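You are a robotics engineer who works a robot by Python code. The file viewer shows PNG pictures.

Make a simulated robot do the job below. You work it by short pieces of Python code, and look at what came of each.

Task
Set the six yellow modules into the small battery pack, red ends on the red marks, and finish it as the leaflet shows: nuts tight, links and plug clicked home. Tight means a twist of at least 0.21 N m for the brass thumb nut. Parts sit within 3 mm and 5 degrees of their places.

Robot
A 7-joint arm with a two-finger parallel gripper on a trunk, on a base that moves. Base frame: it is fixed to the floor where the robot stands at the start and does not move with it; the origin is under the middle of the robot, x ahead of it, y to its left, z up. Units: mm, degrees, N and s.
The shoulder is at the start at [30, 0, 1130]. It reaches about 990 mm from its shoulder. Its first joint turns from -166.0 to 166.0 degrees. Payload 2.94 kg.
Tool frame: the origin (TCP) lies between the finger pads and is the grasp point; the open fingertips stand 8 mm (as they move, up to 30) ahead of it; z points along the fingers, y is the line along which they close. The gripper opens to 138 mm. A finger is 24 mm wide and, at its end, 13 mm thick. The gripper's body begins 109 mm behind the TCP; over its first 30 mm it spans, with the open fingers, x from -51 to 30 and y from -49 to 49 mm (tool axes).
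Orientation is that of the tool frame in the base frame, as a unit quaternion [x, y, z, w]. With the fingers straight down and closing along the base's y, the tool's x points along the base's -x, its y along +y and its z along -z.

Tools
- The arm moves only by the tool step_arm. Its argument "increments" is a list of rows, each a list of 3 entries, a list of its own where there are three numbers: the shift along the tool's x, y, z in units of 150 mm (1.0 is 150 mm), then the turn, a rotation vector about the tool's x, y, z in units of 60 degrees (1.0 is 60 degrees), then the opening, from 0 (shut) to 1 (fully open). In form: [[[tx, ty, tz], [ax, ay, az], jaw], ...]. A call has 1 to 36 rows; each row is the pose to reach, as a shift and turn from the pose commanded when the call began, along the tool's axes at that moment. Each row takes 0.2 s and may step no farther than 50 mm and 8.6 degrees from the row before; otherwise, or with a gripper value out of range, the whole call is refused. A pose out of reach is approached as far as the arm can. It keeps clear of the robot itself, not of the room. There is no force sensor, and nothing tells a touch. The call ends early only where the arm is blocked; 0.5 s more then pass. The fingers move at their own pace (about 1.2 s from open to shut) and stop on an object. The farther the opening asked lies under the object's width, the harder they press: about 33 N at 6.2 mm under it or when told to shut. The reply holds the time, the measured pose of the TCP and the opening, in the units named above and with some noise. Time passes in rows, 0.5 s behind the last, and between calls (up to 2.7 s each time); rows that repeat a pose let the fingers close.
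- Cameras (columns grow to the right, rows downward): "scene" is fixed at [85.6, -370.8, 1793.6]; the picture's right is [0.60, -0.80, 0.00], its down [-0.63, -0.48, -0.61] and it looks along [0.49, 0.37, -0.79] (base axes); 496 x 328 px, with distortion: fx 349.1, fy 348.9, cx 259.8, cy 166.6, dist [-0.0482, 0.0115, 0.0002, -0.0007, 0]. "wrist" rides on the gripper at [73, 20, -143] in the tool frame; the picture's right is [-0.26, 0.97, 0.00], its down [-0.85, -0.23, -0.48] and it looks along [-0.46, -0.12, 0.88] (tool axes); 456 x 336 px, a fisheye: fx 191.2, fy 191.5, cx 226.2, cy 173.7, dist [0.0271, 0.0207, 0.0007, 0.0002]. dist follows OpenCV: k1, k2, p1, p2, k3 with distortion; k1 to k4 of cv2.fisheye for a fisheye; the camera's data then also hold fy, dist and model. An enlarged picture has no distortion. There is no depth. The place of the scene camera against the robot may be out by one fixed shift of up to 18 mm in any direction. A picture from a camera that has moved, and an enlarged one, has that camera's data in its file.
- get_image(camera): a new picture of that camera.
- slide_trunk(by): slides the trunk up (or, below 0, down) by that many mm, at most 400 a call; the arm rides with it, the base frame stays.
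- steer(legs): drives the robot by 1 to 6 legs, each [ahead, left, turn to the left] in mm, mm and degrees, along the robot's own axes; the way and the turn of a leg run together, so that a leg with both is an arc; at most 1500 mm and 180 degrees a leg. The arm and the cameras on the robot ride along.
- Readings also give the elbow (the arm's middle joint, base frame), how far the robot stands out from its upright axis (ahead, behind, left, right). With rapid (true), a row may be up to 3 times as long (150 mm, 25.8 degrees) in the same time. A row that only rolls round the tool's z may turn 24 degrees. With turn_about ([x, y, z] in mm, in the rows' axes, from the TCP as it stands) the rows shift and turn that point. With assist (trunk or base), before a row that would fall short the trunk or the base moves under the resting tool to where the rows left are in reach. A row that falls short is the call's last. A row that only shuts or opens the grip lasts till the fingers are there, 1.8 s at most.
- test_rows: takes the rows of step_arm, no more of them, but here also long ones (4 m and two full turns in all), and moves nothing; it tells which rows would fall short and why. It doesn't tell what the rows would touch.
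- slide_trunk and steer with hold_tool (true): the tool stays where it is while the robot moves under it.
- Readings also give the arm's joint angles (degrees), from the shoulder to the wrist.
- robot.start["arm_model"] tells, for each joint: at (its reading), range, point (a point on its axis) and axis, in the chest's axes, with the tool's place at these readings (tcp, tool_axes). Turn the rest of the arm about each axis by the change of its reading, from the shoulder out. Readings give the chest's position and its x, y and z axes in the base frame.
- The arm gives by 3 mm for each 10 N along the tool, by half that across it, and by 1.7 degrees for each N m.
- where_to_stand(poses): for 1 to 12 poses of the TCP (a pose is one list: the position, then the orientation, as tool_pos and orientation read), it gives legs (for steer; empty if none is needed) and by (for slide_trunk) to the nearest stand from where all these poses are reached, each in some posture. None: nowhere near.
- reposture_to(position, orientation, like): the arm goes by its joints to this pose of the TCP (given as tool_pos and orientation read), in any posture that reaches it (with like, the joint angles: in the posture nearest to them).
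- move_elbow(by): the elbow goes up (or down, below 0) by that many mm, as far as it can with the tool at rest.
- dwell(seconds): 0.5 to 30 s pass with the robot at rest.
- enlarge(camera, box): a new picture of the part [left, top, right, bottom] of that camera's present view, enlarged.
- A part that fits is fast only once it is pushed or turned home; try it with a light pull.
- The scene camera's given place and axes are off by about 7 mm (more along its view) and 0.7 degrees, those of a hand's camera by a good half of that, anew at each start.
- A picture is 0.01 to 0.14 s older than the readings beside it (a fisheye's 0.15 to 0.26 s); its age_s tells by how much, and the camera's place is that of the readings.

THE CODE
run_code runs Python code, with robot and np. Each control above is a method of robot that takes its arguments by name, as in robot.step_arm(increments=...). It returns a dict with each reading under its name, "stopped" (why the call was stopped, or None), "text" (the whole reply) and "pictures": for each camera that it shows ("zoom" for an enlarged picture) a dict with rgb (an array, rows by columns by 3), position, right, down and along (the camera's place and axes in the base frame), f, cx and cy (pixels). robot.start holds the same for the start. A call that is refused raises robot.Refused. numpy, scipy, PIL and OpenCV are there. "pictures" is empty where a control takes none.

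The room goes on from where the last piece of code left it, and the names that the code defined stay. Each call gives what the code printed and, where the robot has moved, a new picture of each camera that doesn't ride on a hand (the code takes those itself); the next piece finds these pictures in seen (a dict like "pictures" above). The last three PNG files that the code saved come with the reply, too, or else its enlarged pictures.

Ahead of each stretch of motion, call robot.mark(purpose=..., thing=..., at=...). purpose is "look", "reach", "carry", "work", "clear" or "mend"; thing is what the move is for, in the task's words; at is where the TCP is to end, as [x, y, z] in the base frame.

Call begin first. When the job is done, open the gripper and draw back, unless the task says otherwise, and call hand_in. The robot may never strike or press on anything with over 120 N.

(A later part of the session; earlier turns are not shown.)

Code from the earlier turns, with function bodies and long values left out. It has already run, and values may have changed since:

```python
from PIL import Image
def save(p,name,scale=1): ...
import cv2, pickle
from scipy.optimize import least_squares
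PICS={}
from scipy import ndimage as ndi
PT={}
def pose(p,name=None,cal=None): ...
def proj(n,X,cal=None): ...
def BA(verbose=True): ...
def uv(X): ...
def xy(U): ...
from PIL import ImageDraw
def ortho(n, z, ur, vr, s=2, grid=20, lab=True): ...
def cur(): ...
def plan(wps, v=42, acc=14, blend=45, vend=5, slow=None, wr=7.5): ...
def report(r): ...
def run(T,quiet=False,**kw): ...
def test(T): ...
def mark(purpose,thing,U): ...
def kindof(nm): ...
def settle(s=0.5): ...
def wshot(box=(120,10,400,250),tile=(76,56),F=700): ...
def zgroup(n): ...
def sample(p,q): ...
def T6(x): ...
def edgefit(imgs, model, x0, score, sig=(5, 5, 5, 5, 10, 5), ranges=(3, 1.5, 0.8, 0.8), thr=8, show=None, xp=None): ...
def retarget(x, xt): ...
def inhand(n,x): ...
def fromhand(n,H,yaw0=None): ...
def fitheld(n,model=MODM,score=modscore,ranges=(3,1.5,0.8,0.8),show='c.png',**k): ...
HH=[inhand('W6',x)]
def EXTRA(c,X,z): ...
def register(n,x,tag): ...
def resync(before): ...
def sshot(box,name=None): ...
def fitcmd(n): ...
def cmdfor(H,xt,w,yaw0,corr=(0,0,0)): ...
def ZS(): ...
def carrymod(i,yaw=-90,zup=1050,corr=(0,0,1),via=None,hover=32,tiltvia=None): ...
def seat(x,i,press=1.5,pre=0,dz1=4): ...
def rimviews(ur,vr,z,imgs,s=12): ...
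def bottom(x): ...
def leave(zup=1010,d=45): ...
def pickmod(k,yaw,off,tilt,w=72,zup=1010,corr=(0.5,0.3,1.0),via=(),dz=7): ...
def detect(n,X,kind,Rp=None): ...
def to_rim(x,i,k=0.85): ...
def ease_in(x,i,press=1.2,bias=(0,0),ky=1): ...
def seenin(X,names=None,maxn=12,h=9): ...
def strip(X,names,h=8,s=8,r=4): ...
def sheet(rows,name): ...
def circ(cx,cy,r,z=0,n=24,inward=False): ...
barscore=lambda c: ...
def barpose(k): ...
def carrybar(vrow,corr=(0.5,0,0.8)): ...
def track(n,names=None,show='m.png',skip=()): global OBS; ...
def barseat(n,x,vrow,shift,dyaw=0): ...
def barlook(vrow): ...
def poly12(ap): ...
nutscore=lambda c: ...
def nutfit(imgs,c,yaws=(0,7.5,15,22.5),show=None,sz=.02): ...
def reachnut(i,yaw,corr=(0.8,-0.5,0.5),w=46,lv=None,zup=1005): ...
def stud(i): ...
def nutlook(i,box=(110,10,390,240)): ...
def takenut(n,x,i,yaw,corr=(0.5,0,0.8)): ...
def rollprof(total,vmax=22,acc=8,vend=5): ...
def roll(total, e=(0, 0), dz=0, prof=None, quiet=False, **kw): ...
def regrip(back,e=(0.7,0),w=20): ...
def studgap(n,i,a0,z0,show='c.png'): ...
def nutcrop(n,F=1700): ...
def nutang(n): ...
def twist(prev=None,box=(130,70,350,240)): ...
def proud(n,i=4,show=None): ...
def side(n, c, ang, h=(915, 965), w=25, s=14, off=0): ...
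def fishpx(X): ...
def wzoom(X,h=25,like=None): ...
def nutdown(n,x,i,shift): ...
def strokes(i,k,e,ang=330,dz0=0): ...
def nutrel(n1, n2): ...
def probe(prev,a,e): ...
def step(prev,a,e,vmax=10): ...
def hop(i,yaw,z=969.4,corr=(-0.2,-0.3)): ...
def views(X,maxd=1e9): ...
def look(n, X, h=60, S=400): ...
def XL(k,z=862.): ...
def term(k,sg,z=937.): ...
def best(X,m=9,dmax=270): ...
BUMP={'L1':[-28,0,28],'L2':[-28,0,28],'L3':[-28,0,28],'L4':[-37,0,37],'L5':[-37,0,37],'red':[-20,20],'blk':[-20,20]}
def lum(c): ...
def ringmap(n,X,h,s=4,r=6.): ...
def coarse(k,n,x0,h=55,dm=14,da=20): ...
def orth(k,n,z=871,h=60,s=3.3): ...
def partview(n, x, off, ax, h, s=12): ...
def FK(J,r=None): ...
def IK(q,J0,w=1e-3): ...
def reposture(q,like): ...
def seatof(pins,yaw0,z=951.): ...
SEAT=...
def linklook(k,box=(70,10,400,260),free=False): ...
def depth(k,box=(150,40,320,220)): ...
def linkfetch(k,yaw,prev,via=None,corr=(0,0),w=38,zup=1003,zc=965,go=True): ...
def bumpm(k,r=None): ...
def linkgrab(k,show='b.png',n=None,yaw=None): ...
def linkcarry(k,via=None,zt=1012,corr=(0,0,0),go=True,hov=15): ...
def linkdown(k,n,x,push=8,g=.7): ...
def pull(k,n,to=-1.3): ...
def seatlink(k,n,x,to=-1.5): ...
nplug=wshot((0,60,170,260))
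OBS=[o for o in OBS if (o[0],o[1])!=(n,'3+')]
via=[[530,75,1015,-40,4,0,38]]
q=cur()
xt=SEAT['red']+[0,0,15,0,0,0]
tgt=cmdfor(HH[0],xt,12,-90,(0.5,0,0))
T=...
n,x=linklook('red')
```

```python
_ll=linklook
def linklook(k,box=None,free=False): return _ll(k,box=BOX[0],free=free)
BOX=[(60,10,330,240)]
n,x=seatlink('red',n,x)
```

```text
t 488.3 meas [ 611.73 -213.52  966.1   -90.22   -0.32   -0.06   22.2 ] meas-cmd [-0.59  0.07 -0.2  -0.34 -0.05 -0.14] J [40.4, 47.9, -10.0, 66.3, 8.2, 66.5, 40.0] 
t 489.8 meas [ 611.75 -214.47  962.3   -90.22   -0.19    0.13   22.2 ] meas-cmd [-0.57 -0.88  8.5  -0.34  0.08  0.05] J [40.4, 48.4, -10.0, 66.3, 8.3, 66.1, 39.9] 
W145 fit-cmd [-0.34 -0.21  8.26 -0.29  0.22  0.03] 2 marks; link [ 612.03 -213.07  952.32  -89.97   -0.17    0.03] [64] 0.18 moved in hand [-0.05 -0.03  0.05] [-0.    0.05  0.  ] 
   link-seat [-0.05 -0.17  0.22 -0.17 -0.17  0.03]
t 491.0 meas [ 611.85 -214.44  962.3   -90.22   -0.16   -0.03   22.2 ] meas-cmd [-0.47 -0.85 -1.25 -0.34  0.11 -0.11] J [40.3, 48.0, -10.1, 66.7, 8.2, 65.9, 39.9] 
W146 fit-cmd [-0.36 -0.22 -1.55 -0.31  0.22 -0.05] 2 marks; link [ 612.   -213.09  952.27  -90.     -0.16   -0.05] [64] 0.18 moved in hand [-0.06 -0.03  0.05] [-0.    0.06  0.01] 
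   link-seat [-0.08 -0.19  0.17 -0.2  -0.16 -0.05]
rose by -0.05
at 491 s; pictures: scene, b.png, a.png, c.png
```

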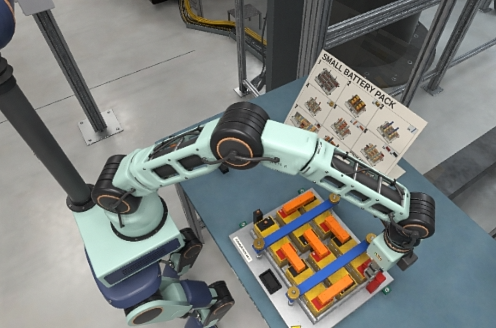

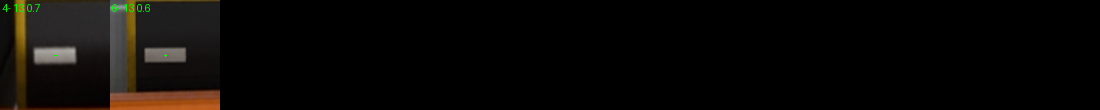

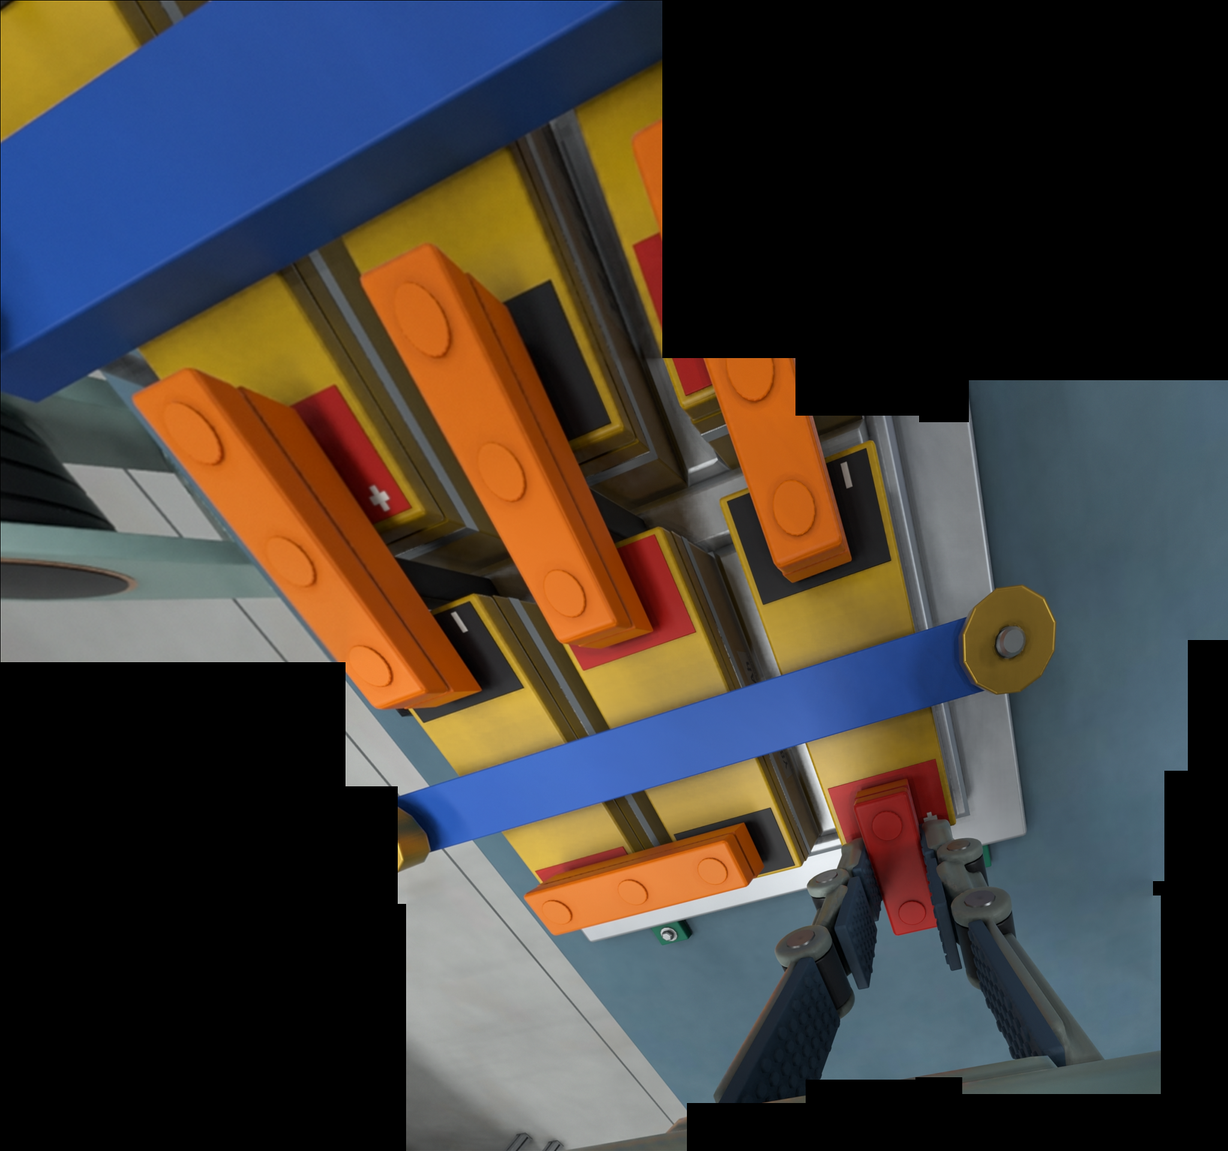

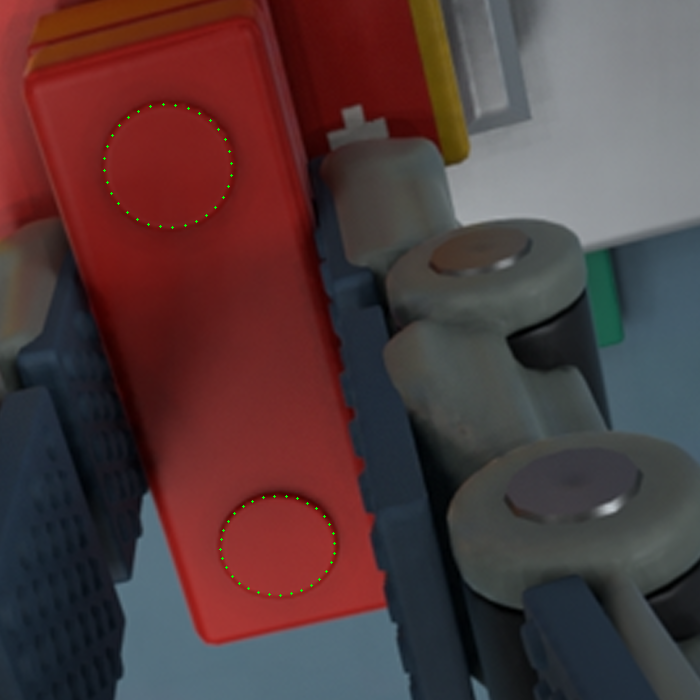

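```python
n,x=linkfetch('blk',-90,'red link',via=[[545,130,1010,-88,0,0,38]],corr=(.6,0),zc=955)
nplug2=wshot((0,10,200,200));save(PICS[nplug2],'c.png',.3)
q=cur();xt=SEAT['blk']+[0,0,15,0,0,0];tgt=cmdfor(HH[0],xt,12,-90,(0.5,0,0))
T=plan([np.r_[q[:2],945,q[3:]],[500,200,985,-88.5,0,0,12],np.r_[tgt[:2],1002,tgt[3:]],tgt],blend=[45,60,18],slow=(8,8),vend=3);test(T);print(T[:,:5].round(0))
```

```text
20 every row is in reach
t 496.8 meas [477.25 350.15 882.   -86.94  -0.12   0.23  22.1 ] meas-cmd [-0.3   2.01 -0.3   0.08 -0.12  0.23] J [-13.3, 19.0, 8.3, 137.0, -6.2, 24.2, 114.3] 
t 497.3 meas [477.34 350.18 882.   -86.94  -0.12   0.23  22.1 ] meas-cmd [-0.2   2.04 -0.3   0.08 -0.12  0.23] J [-13.4, 19.0, 8.3, 136.9, -6.2, 24.2, 114.3] 
W147 fit-cmd [-0.12  1.76  0.09 -0.24 -0.28  0.11] 0 free z 870.74 link [477.39 349.22 871.23 -87.11  -0.     0.  ] [64] 0.51 in hand [-0.72 -0.08 11.15] [-0.15 -0.28  0.11]
12 every row is in reach
[[478. 348. 893. -87.   0.]
 [478. 347. 916. -87.   0.]
 [481. 329. 945. -87.   0.]
 [486. 292. 960. -88.   0.]
 [492. 253. 971. -88.  -0.]
 [494. 214. 980. -88.  -0.]
 [490. 175. 988. -89.  -0.]
 [481. 137. 994. -89.  -0.]
 [470. 101. 998. -90.  -0.]
 [464.  78. 996. -90.  -0.]
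 [462.  75. 985. -90.  -0.]
 [462.  75. 978. -90.  -0.]]
at 497 s; pictures: scene, b.png, a.png, c.png
```

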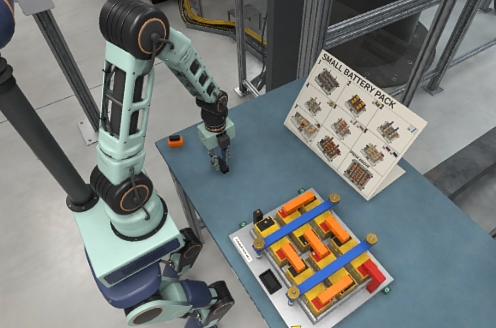

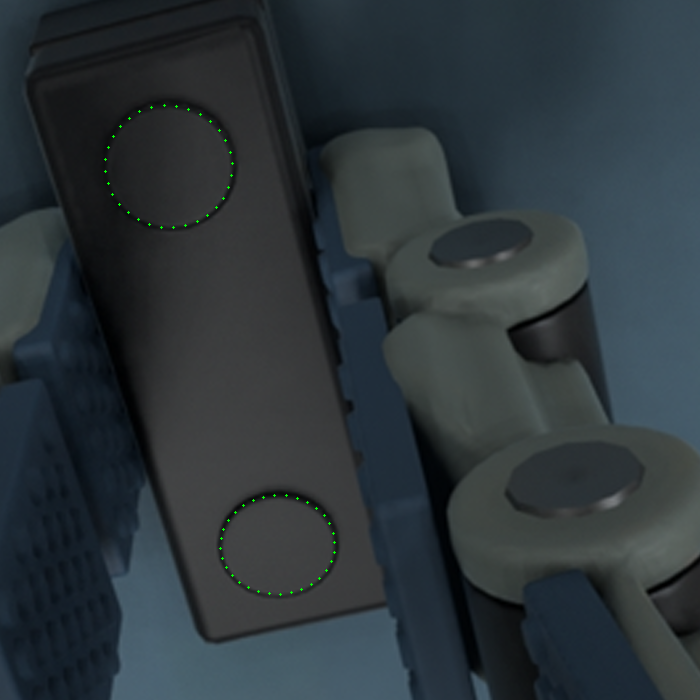

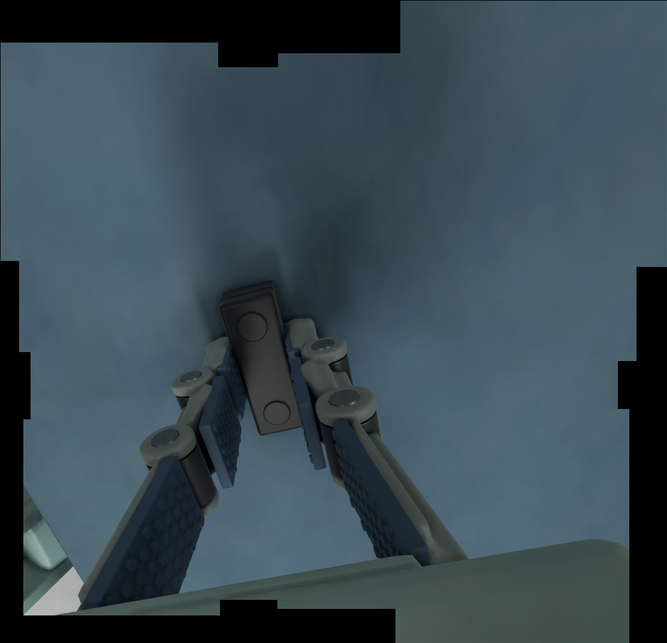

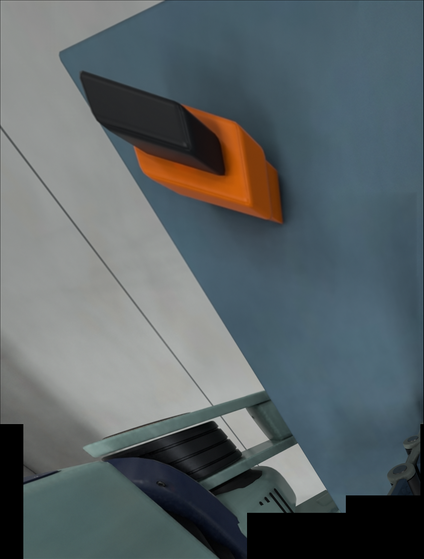

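```python
BOX[0]=(90,10,390,250)
mark('carry','black link',tgt-[0,0,15,0,0,0,0]);run(T,quiet=True);report(settle());n,x=linklook('blk')
print('L4 seen from here',edgefit([n],bumpm('L4'),[573.2,54.7,952.1,-.5,0,0],lum,sig=(5,5,.01,5,.01,.01),ranges=(1.6,1,.6,.6),thr=2))
```

```text
t 500.7 meas [462.34  73.9  977.5  -89.74  -0.51   0.08  22.1 ] meas-cmd [-0.1  -0.76 -0.76  0.21 -0.23 -0.04] J [17.6, 5.2, -12.0, 132.7, 2.2, 42.4, 59.0] 
W149 fit-cmd [-0.24  0.11 -0.69 -0.   -0.09 -0.08] 1 marks; link [462.11  74.02 966.36 -89.79   0.08  -0.07] [64] 0.52 moved in hand [-0.1   0.    0.04] [-0.01 -0.01 -0.02] 
   link-seat [ 0.24  0.02 14.26  0.01  0.08 -0.07]
L4 seen from here (array([573.27,  54.46, 952.1 ,  -0.59,  -0.  ,  -0.  ]), [85], 0.1454990925305429)
at 501 s; pictures: scene, b.png, a.png, c.png
```

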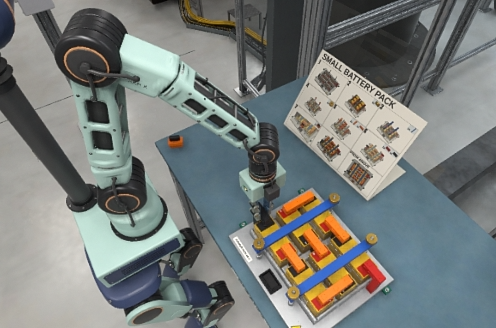

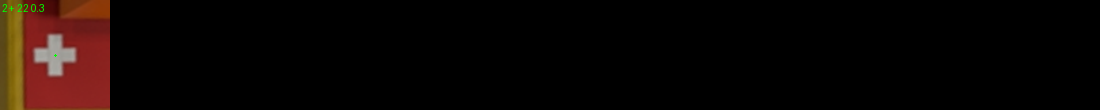

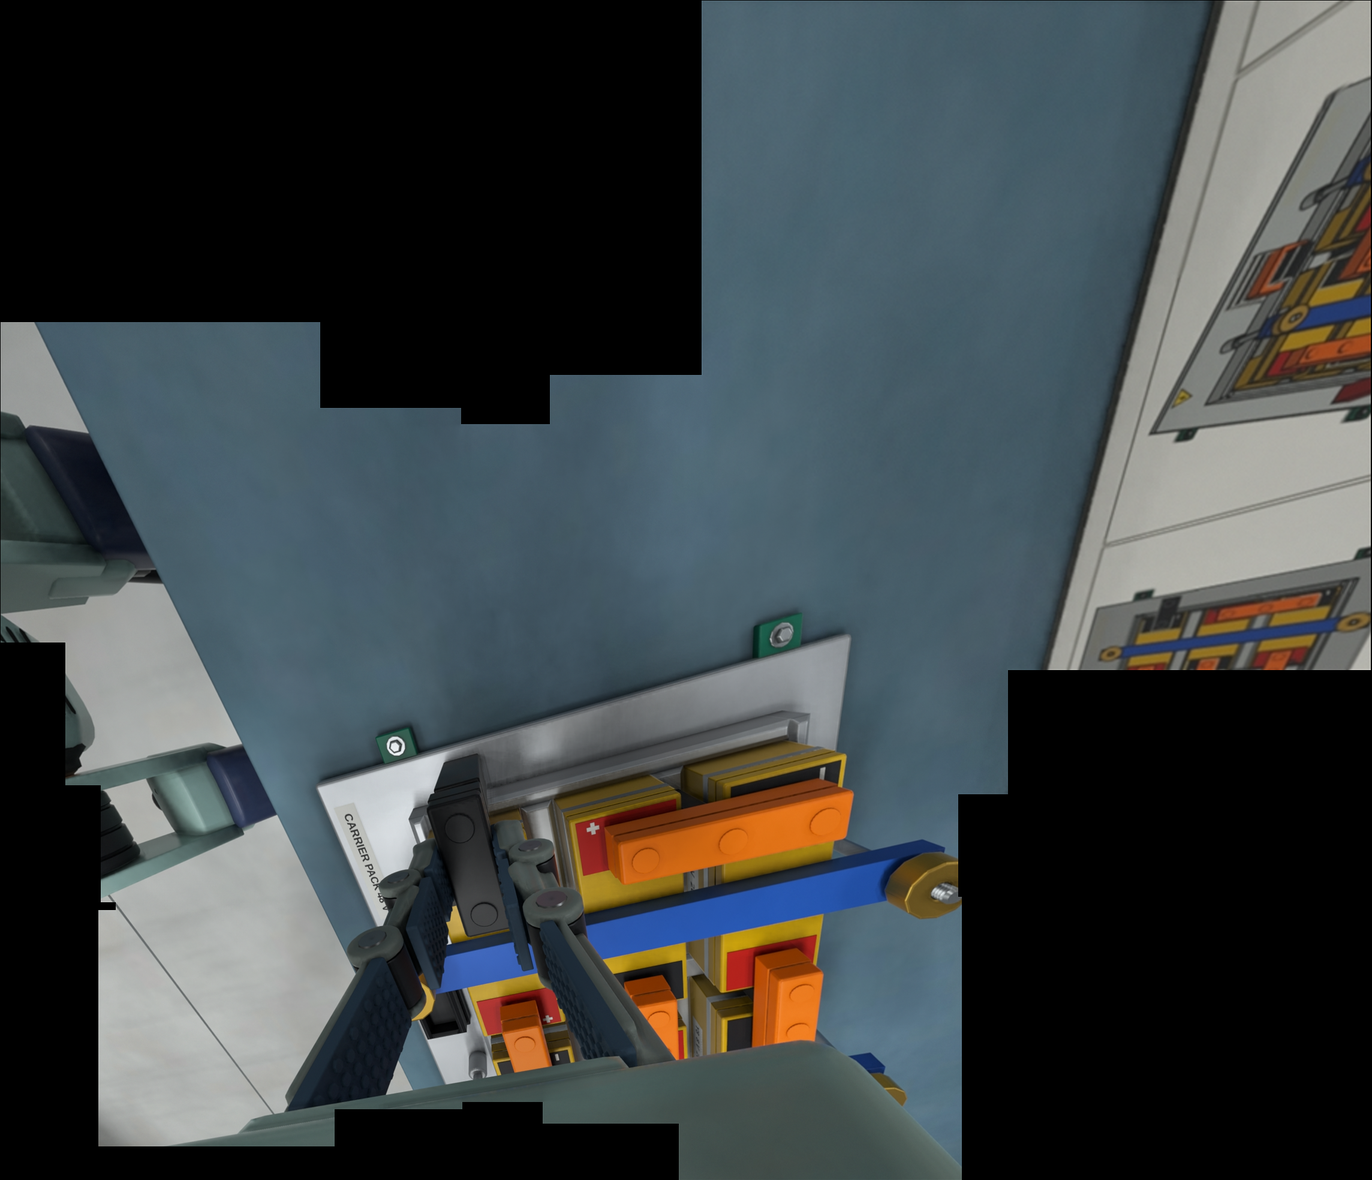

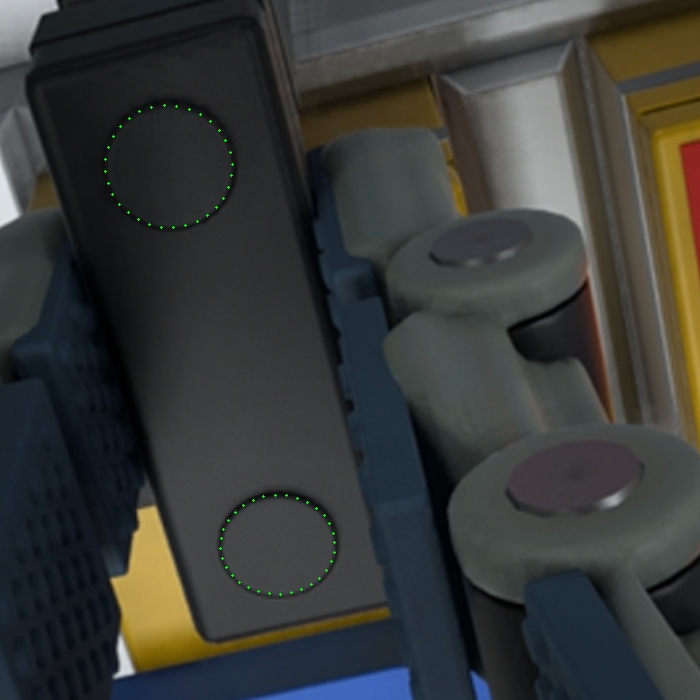

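```python
DONE={'L4':[573.2,54.7,952.1,-.5,0,0],'L1':[463.0,-70.1,952.1,-89.4,0,0],'L3':[537.05,-69.53,952.1,-90.2,0,0],'L2':[611.1,-68.9,952.1,-88.6,0,0],'L5':[500.9,-193.8,952.1,.46,0,0]}
def bumptrack(n,keys=None):
    global OBS
    out=[];p=PICS[n]
    for k in keys or DONE:
        R,t=T6(np.array(DONE[k],float))
        for j,b in enumerate(BUMP[k]):
            nm='q%sx%d'%(k,j);X=PT.get(nm,R@[b,0,0]+t);Rc,tc=pose(p,n);Y=(X-tc)@Rc
            if Y[2]<20 or (tc[2]-X[2])/np.linalg.norm(tc-X)<.55: continue
            qq=proj(n,X);H_,W_=p['rgb'].shape[:2]
            if not(30<qq[0]<W_-30 and 30<qq[1]<H_-30): continue
            c0=p['rgb'][int(qq[1]),int(qq[0])].astype(int)
            if c0[0]<c0[2]+70: continue
            try: xx,c,e=edgefit([n],circ(0,0,5.63,0,n=32),np.r_[uv(X),0,0,0],lum,sig=(3,3,.01,.01,.01,.01),ranges=(2,1.2,.6,.6),thr=2)
            except Exception: continue
            if c[0]<23 or e>.45: continue
            qq=proj(n,xy(xx[:3]));OBS=[o for o in OBS if (o[0],o[1])!=(n,nm)];OBS.append((n,nm,qq[0],qq[1],max(.5,.15*p['f']/Y[2])));PT.setdefault(nm,X);out.append(nm)
    return out
print(zgroup('qL4x0'),kindof('qL4x0'))
for nn in ['W124','W128','W133','W139','W144','W149']: print(nn,bumptrack(nn))
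BA(False);print({k_:uv(v).round(1) for k_,v in PT.items() if k_[0]=='q'})
_tr=track
def track(n,**kw): _tr(n,**kw);bumptrack(n)
x,c,e=edgefit([n],bumpm('blk'),fromhand(n,HH[0]),lum,sig=(5,5,.1,5,.1,.1),ranges=(1,.6,.6),thr=2);print(x-SEAT['blk'],fitcmd(n))
assert np.abs((x-SEAT['blk'])[:2]).max()<1.2
n,x=seatlink('blk',n,x,to=-1.7)
```

```text
None None
W124 ['qL4x0', 'qL4x1', 'qL4x2']
W128 ['qL4x0', 'qL4x1', 'qL2x0', 'qL2x1', 'qL2x2']
W133 ['qL3x0', 'qL3x1', 'qL3x2', 'qL2x0', 'qL2x1', 'qL2x2']
W139 ['qL1x0', 'qL1x1', 'qL1x2', 'qL3x2']
W144 ['qL1x1', 'qL1x2', 'qL3x1', 'qL3x2', 'qL2x2', 'qL5x0', 'qL5x1', 'qL5x2']
W149 ['qL4x0', 'qL4x1', 'qL4x2', 'qL1x0']
{'qL4x0': array([536.2,  55. , 952.3]), 'qL4x1': array([573.2,  54.7, 952.3]), 'qL4x2': array([610.2,  54.3, 952.4]), 'qL2x0': array([610.3, -41. , 952.5]), 'qL2x1': array([611. , -69. , 952.5]), 'qL2x2': array([611.7, -97. , 952.5]), 'qL3x0': array([537.1, -41.5, 952.1]), 'qL3x1': array([537. , -69.5, 952.4]), 'qL3x2': array([536.9, -97.5, 952.4]), 'qL1x0': array([462.8, -42.1, 952.5]), 'qL1x1': array([463. , -70.1, 952.5]), 'qL1x2': array([463.3, -98.1, 952.5]), 'qL5x0': array([ 463.9, -194.1,  952.1]), 'qL5x1': array([ 500.9, -193.8,  952.1]), 'qL5x2': array([ 537.9, -193.5,  952.1])}
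[ 0.25  0.04 14.28  0.05  0.07 -0.08] [-0.24  0.12 -0.67  0.03 -0.08 -0.09]
t 501.7 meas [461.23  74.03 967.4  -89.9   -0.51   0.08  22.1 ] meas-cmd [-1.03 -0.6  -1.07  0.09 -0.23 -0.04] J [17.8, 6.3, -12.1, 133.4, 2.6, 40.6, 58.4] 
t 503.2 meas [463.    74.13 962.8  -90.06  -0.35   0.1   22.1 ] meas-cmd [ 0.74 -0.5   6.83 -0.07 -0.07 -0.01] J [17.7, 7.3, -12.0, 133.4, 2.8, 39.6, 58.4] 
W150 fit-cmd [-0.26 -0.29  7.07  0.02  0.04 -0.11] 5 marks; link [461.95  73.58 951.85 -89.81  -0.05  -0.09] [64] 0.51 moved in hand [-0.09  0.04  0.03] [-0.01 -0.02 -0.01] 
   link-seat [ 0.08 -0.41 -0.25 -0.01 -0.05 -0.09]
t 504.5 meas [463.    74.13 962.9  -90.06  -0.35   0.1   22.1 ] meas-cmd [ 0.74 -0.5  -1.84 -0.07 -0.07 -0.01] J [17.7, 7.0, -12.0, 133.6, 2.8, 39.6, 58.4] 
W151 fit-cmd [-0.23 -0.33 -1.74  0.02 -0.01 -0.12] 5 marks; link [461.99  73.56 951.82 -89.81  -0.01  -0.1 ] [64] 0.54 moved in hand [-0.08  0.04  0.03] [-0.01 -0.02 -0.01] 
   link-seat [ 0.12 -0.43 -0.28 -0.01 -0.01 -0.1 ]
rose by -0.03
at 505 s; pictures: scene, b.png, a.png, c.png
```

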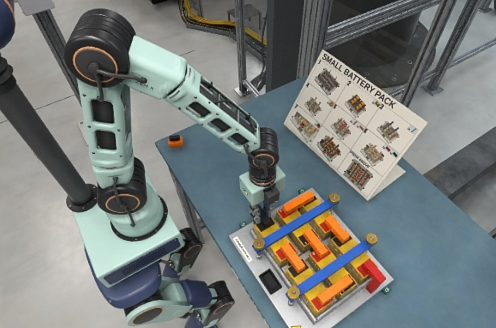

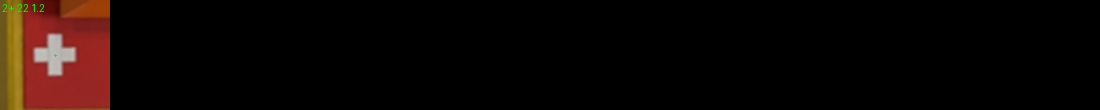

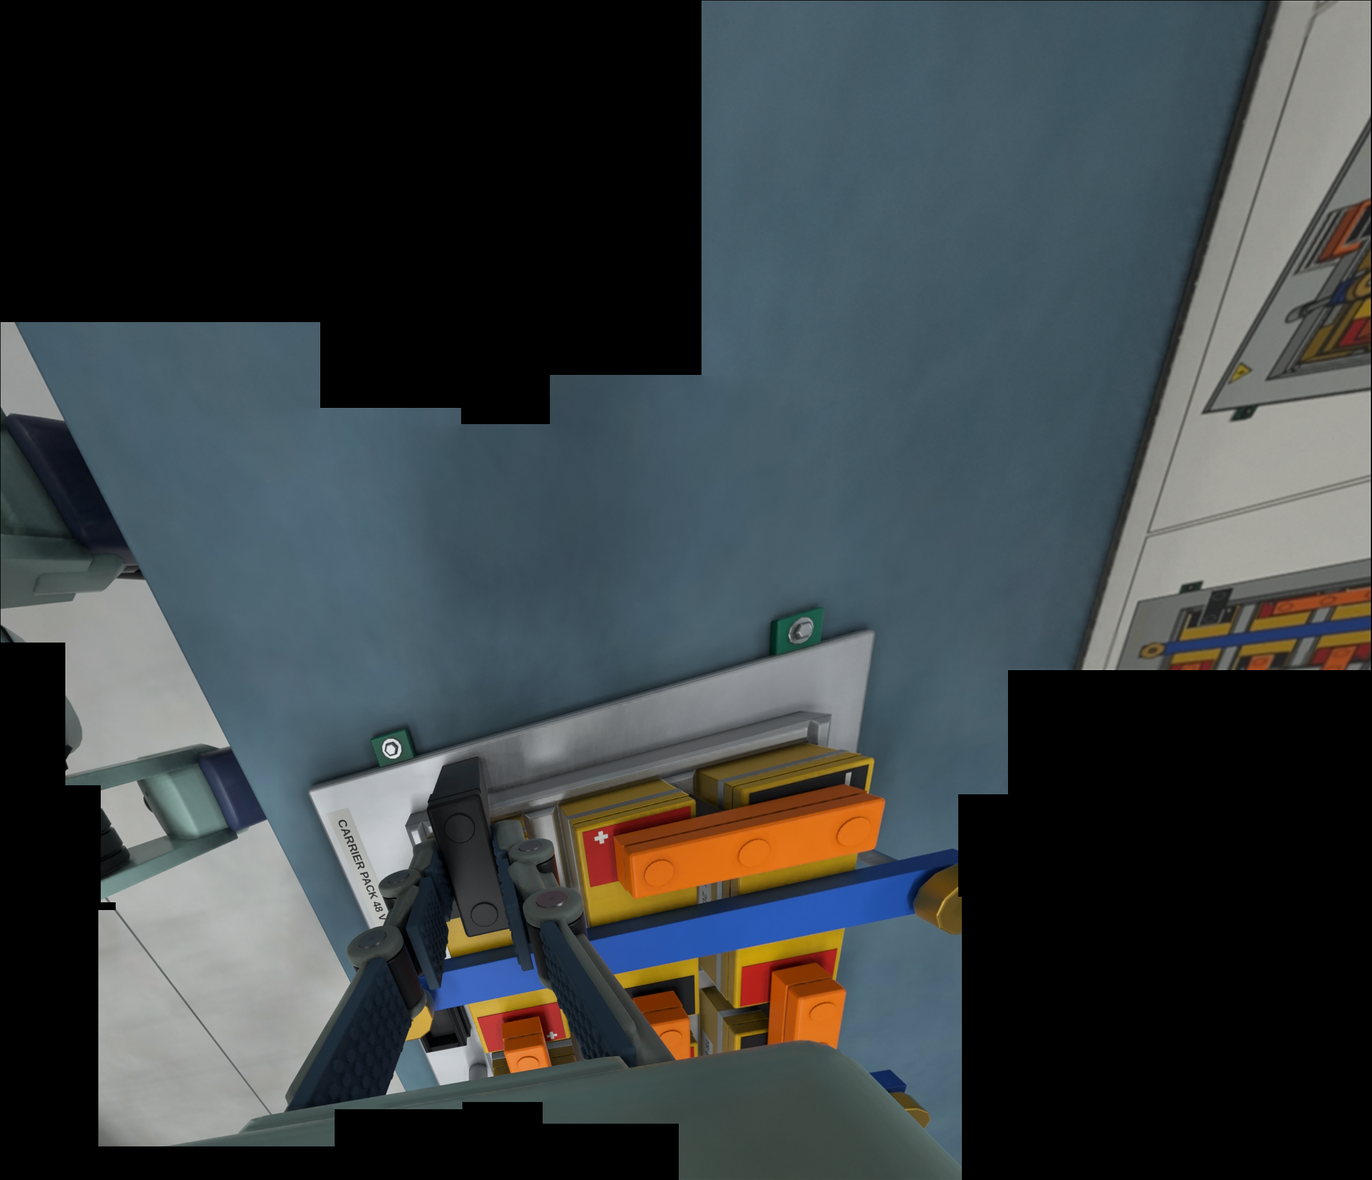

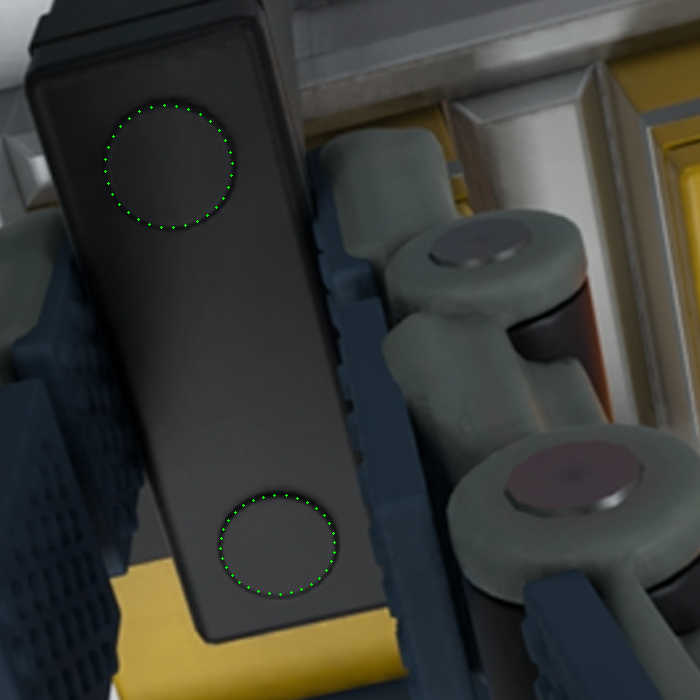

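```python
sn=sshot((160,122,195,157))
print(views(XL('plug',880.)))
save(np.hstack([look(a,XL('plug',875.),50,530) for a in [nplug,nplug2,sn]]),'a.png')
def orth2(n,z,c,h=40,s=6.5):
    a=ortho(n,z,(c[0]-h,c[0]+h),(c[1]-h,c[1]+h),s,10);im=Image.fromarray(a);ImageDraw.Draw(im).text((400,500),'%s z=%g'%(n,z),fill=(0,255,0));return np.array(im)
sheet([[orth2(a,z,(390,525)) for a in ['W5','W11',nplug2]] for z in (880,898)],'b.png')
```

```text
[('S0', 1261, 47, -103), ('W0', 556, 59, -146), ('W5', 190, 79, -60), ('W11', 190, 46, 44), ('W132', 230, 40, 17), ('W148', 210, 45, -46), ('S252', 1261, 47, -103)]
at 505 s; pictures: a.png, b.png
```

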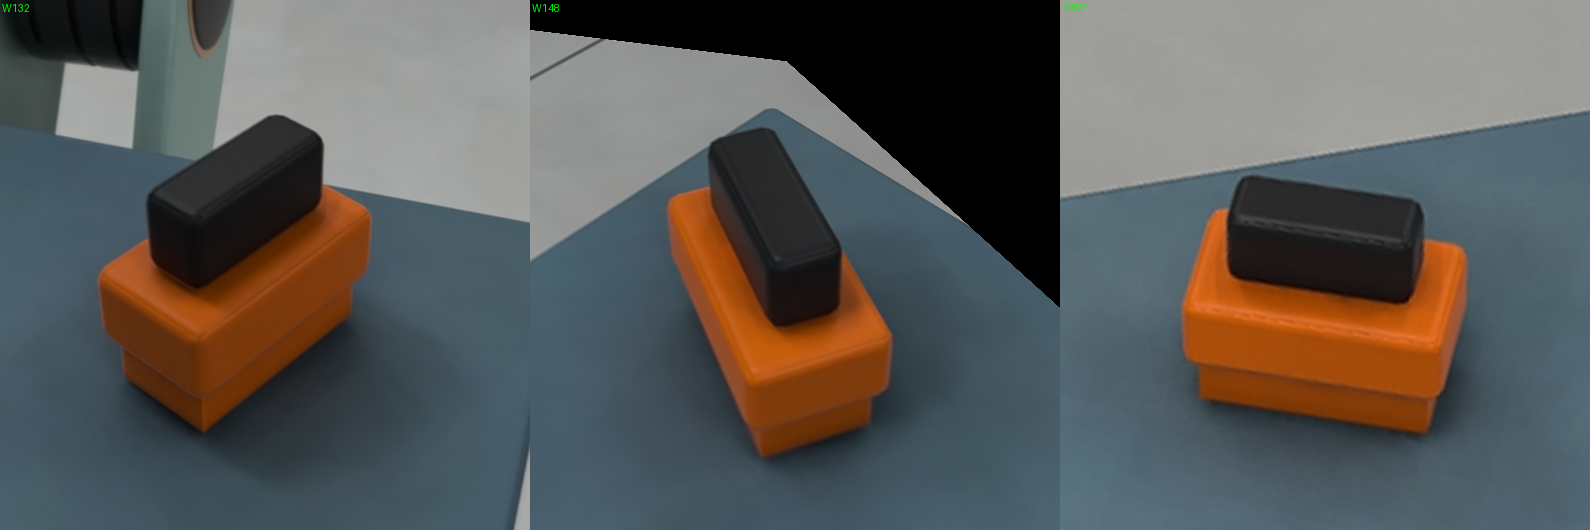

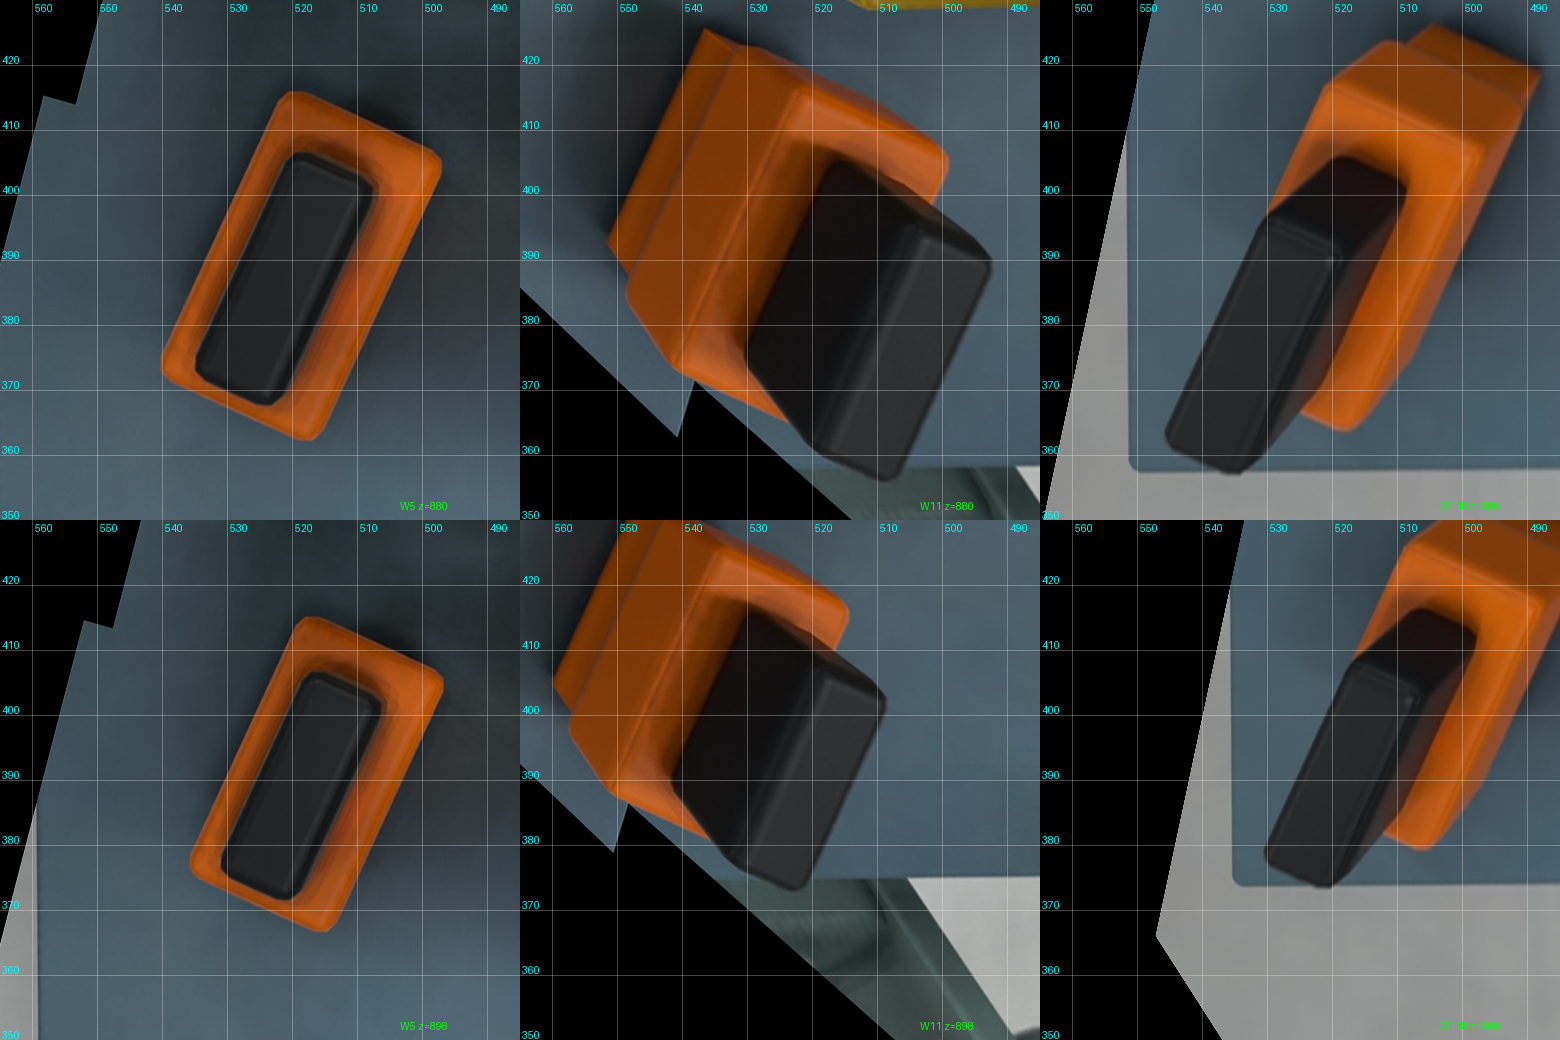

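```python
def boxsil(c,h,r,cam,step=1.5):
    # outline of a rounded box (centre c, half sizes h) seen from cam, all in the part's axes: points and outward normals
    out=[];c=np.array(c,float);h=np.array(h,float)
    for ax in range(3):
        o=[i for i in range(3) if i!=ax]
        for s1 in(-1,1):
            for s2 in(-1,1):
                e0=c.copy();e0[o[0]]+=s1*(h[o[0]]-r);e0[o[1]]+=s2*(h[o[1]]-r);d=cam-e0;dd=np.array([d[o[0]],d[o[1]]]);dd/=np.linalg.norm(dd)
                for sg in(-1,1):
                    nn=sg*np.array([-dd[1],dd[0]])
                    if nn[0]*s1>=0 and nn[1]*s2>=0:
                        N=np.zeros(3);N[o]=nn
                        for t in np.linspace(-1,1,max(2,int(2*(h[ax]-r-.7)/step))):
                            out.append((ax,s1,s2,t,N))
    return out
def silpt(c,h,r,f):
    ax,s1,s2,t,N=f;o=[i for i in range(3) if i!=ax];P=np.array(c,float);P[o[0]]+=s1*(h[o[0]]-r);P[o[1]]+=s2*(h[o[1]]-r);P[ax]+=t*(h[ax]-r-.7);return P+r*N
def plugboxes(d):
    # d: nose l,w,h; body l,w,top; handle l,w,top (from the nose's underside)
    return [((0,0,d[2]/2),(d[0]/2,d[1]/2,d[2]/2),.15),((0,0,(d[2]+d[5])/2),(d[3]/2,d[4]/2,(d[5]-d[2])/2),1.9),((0,0,(d[5]+d[8])/2),(d[6]/2,d[7]/2,(d[8]-d[5])/2),1.9)]
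def orangeness(c): return np.clip((c[...,0]-c[...,2])/(c[...,0]+c[...,2]+20),-.1,.6)*200
def plugfit(imgs,x0,d0,sig,dsig,ranges=(2.5,1.5,1,.7,.7),show=None,parts=(0,1,2)):
    y=np.r_[x0,d0].astype(float);yp=y.copy();S=np.r_[sig,dsig*np.ones(9)]
    for rg in ranges:
        R,t=T6(y[:6]);B=plugboxes(y[6:]);data=[]
        for n in imgs:
            p=PICS[n];cam=R.T@(pose(p,n)[1]-t)
            for bi in parts:
                F=boxsil(*B[bi],cam);P=np.array([silpt(*B[bi],f) for f in F]);N=np.array([f[4] for f in F]);E=np.eye(3)[[f[0] for f in F]]
                d=np.arange(-rg-.6,rg+.61,.1);c=sample(p,proj(n,(P[:,None]+N[:,None]*d[None,:,None])@R.T+t));og=orangeness(c)
                if bi<2: s=c[...,0]-c[...,2];good=(og[:,:3].mean(1)>90)&(og[:,-3:].mean(1)<25)
                else: s=-c.max(2);good=(c[:,:3].max((1,2))<75)&(c[:,-3:].max(2).min(1)>c[:,:3].max((1,2))+25)
                g=-ndi.gaussian_filter1d(s,2.5,axis=1,order=1,mode='nearest')*10;g[:,:5]=0;g[:,-5:]=0;j=g.argmax(1);ok=good&(g.max(1)>10)&(c.sum(2).min(1)>0)&(j>5)&(j<len(d)-6)
                ii=np.arange(len(j));jj=np.clip(j,1,len(d)-2);a,b,cc=g[ii,jj-1],g[ii,jj],g[ii,jj+1];off=d[jj]+.1*np.clip(.5*(a-cc)/np.minimum(a-2*b+cc,-1e-9),-1,1)
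                W=(P+N*off[:,None])@R.T+t;qe=proj(n,W);qt=proj(n,W+E@R.T*.5)-qe;nn=np.c_[-qt[:,1],qt[:,0]];nn/=np.linalg.norm(nn,axis=1,keepdims=True)
                data.append((n,bi,[f for f,o in zip(F,ok) if o],qe[ok],nn[ok],P[~ok]))
        def f(z):
            R,t=T6(z[:6]);B=plugboxes(z[6:]);r=np.concatenate([((proj(n,np.array([silpt(*B[bi],f) for f in F])@R.T+t)-qe)*nn).sum(1)/.6 for n,bi,F,qe,nn,_ in data if F])
            return np.r_[np.sign(r)*np.sqrt(2*np.log1p(r**2/2)) if rg<=1 else r/np.sqrt(np.sqrt(1+r**2/2)),(z-yp)/S]
        s=least_squares(f,y,x_scale=1);y=s.x
    if show:
        R,t=T6(y[:6]);B=plugboxes(y[6:]);ims=[]
        for n in imgs:
            pts=[(proj(n,np.array([silpt(*B[bi],f) for f in F])@R.T+t),(0,255,0)) for m,bi,F,qe,nn,_ in data if F and m==n]+[(proj(n,a[5]@R.T+t),(255,0,255)) for a in data if a[0]==n and len(a[5])]
            q=np.vstack([a for a,_ in pts]);lo=q.min(0)-25;hi=q.max(0)+25;Z=700 if len(imgs)<3 else 400;k=Z/(hi-lo).max()
            im=Image.fromarray(cv2.warpAffine(PICS[n]['rgb'],np.array([[k,0,-k*lo[0]],[0,k,-k*lo[1]]]),(Z,Z),flags=cv2.INTER_CUBIC));dr=ImageDraw.Draw(im)
            for qq,col in pts:
                for a in (qq-lo)*k: dr.ellipse([a[0]-1,a[1]-1,a[0]+1,a[1]+1],fill=col)
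            ims.append(np.array(im))
        save(np.hstack(ims),show)
    return y[:6],y[6:],[sum(len(a[2]) for a in data if a[0]==n) for n in imgs],round(float(np.median(np.abs(s.fun[:-15]))*.6),2)
PX,PD,c,e=plugfit(['W5','W11',nplug,nplug2],[389.3,519,848.6,-25,0,0],[44,22,14,48,26,30,36,12,47],(3,3,.5,3,.01,.01),3,show='a.png');print(PX,PD,c,e)
for a in ['W5','W11',nplug,nplug2]: print(a,plugfit([a],PX,PD,(3,3,.01,3,.01,.01),.001,ranges=(1.5,1,.7))[::2])
```

```text
[389.35 519.64 851.88 -24.59   0.    -0.01] [44.13 21.78 10.65 49.06 26.72 28.59 34.97 12.92 46.02] [118, 146, 144, 172] 0.46
W5 (array([389.05, 519.29, 851.88, -24.53,  -0.  ,  -0.01]), [165])
W11 (array([389.29, 519.58, 851.88, -24.5 ,   0.  ,  -0.01]), [147])
W132 (array([389.5 , 519.69, 851.88, -24.56,   0.  ,  -0.01]), [144])
W148 (array([389.41, 519.63, 851.88, -24.61,   0.  ,  -0.02]), [173])
at 505 s; pictures: a.png
```

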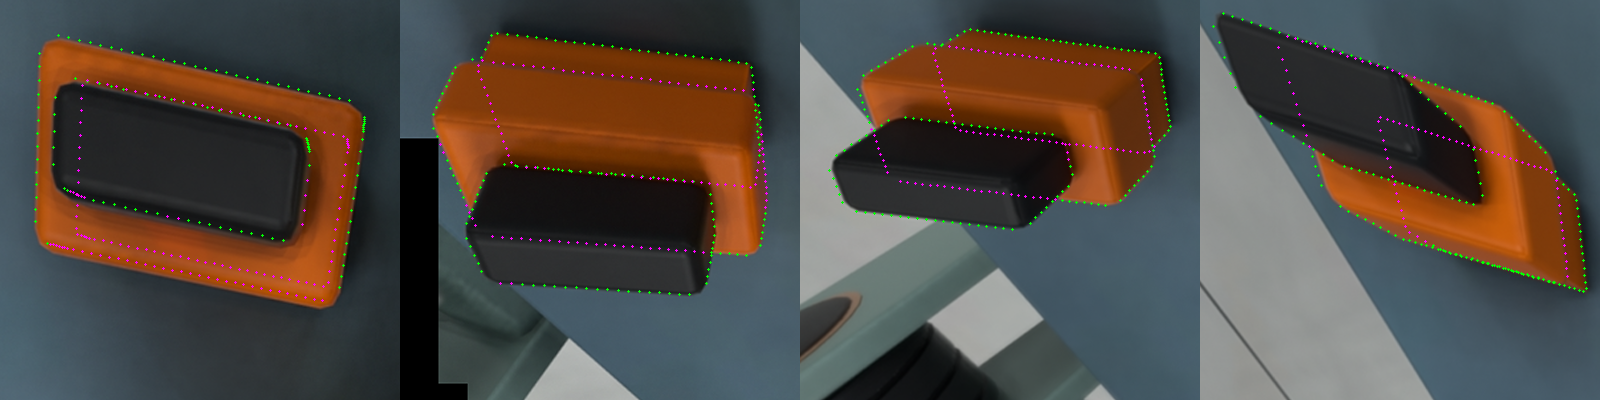

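```python
print([v for v in views(xy(np.array([391,-71,870.]))) if v[1]<300])
def orth3(n,z,c=(391,-70.6),s=7.5):
    a=ortho(n,z,(c[0]-24,c[0]+24),(c[1]-35,c[1]+35),s,0);a=(255*np.clip(a/150.,0,1)**.7).astype(np.uint8);im=Image.fromarray(a);dr=ImageDraw.Draw(im,'RGBA')
    for u in range(-20,21,10): y=(24-u)*s;dr.line([0,y,im.width,y],fill=(255,0,0,90));dr.text((2,y-11),str(u),fill=(255,0,0,255))
    for v in range(-30,31,10): y=(35-v)*s;dr.line([y,0,y,im.height],fill=(255,0,0,90));dr.text((y+2,2),str(v),fill=(255,0,0,255))
    dr.text((400,345),'%s z=%g'%(n,z),fill=(0,160,0));return np.array(im)
sheet([[orth3(a,z) for a in ['W85','W142','W134']] for z in (861,868,875)],'a.png')
```

```text
[('W3', 290, 55, -2), ('W6', 262, 69, 11), ('W7', 248, 66, 25), ('W8', 221, 62, 28), ('W24', 274, 67, 30), ('W26', 270, 67, 31), ('W27', 248, 65, 31), ('W36', 286, 71, -38), ('W38', 254, 68, -36), ('W44', 266, 61, 47), ('W78', 291, 59, -78), ('W79', 289, 59, -68), ('W80', 287, 59, -68), ('W81', 283, 60, -97), ('W82', 255, 74, -134), ('W83', 255, 74, -134), ('W84', 255, 74, -134), ('W85', 246, 85, -142), ('W86', 247, 82, -9), ('W87', 251, 78, -13), ('W100', 272, 83, 13), ('W101', 252, 82, 12), ('W102', 270, 66, 37), ('W103', 282, 60, 56), ('W104', 279, 61, 51), ('W133', 279, 65, 39), ('W134', 265, 65, 38), ('W135', 265, 65, 38), ('W139', 239, 64, -100), ('W142', 226, 62, -100)]
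at 505 s; pictures: a.png
```

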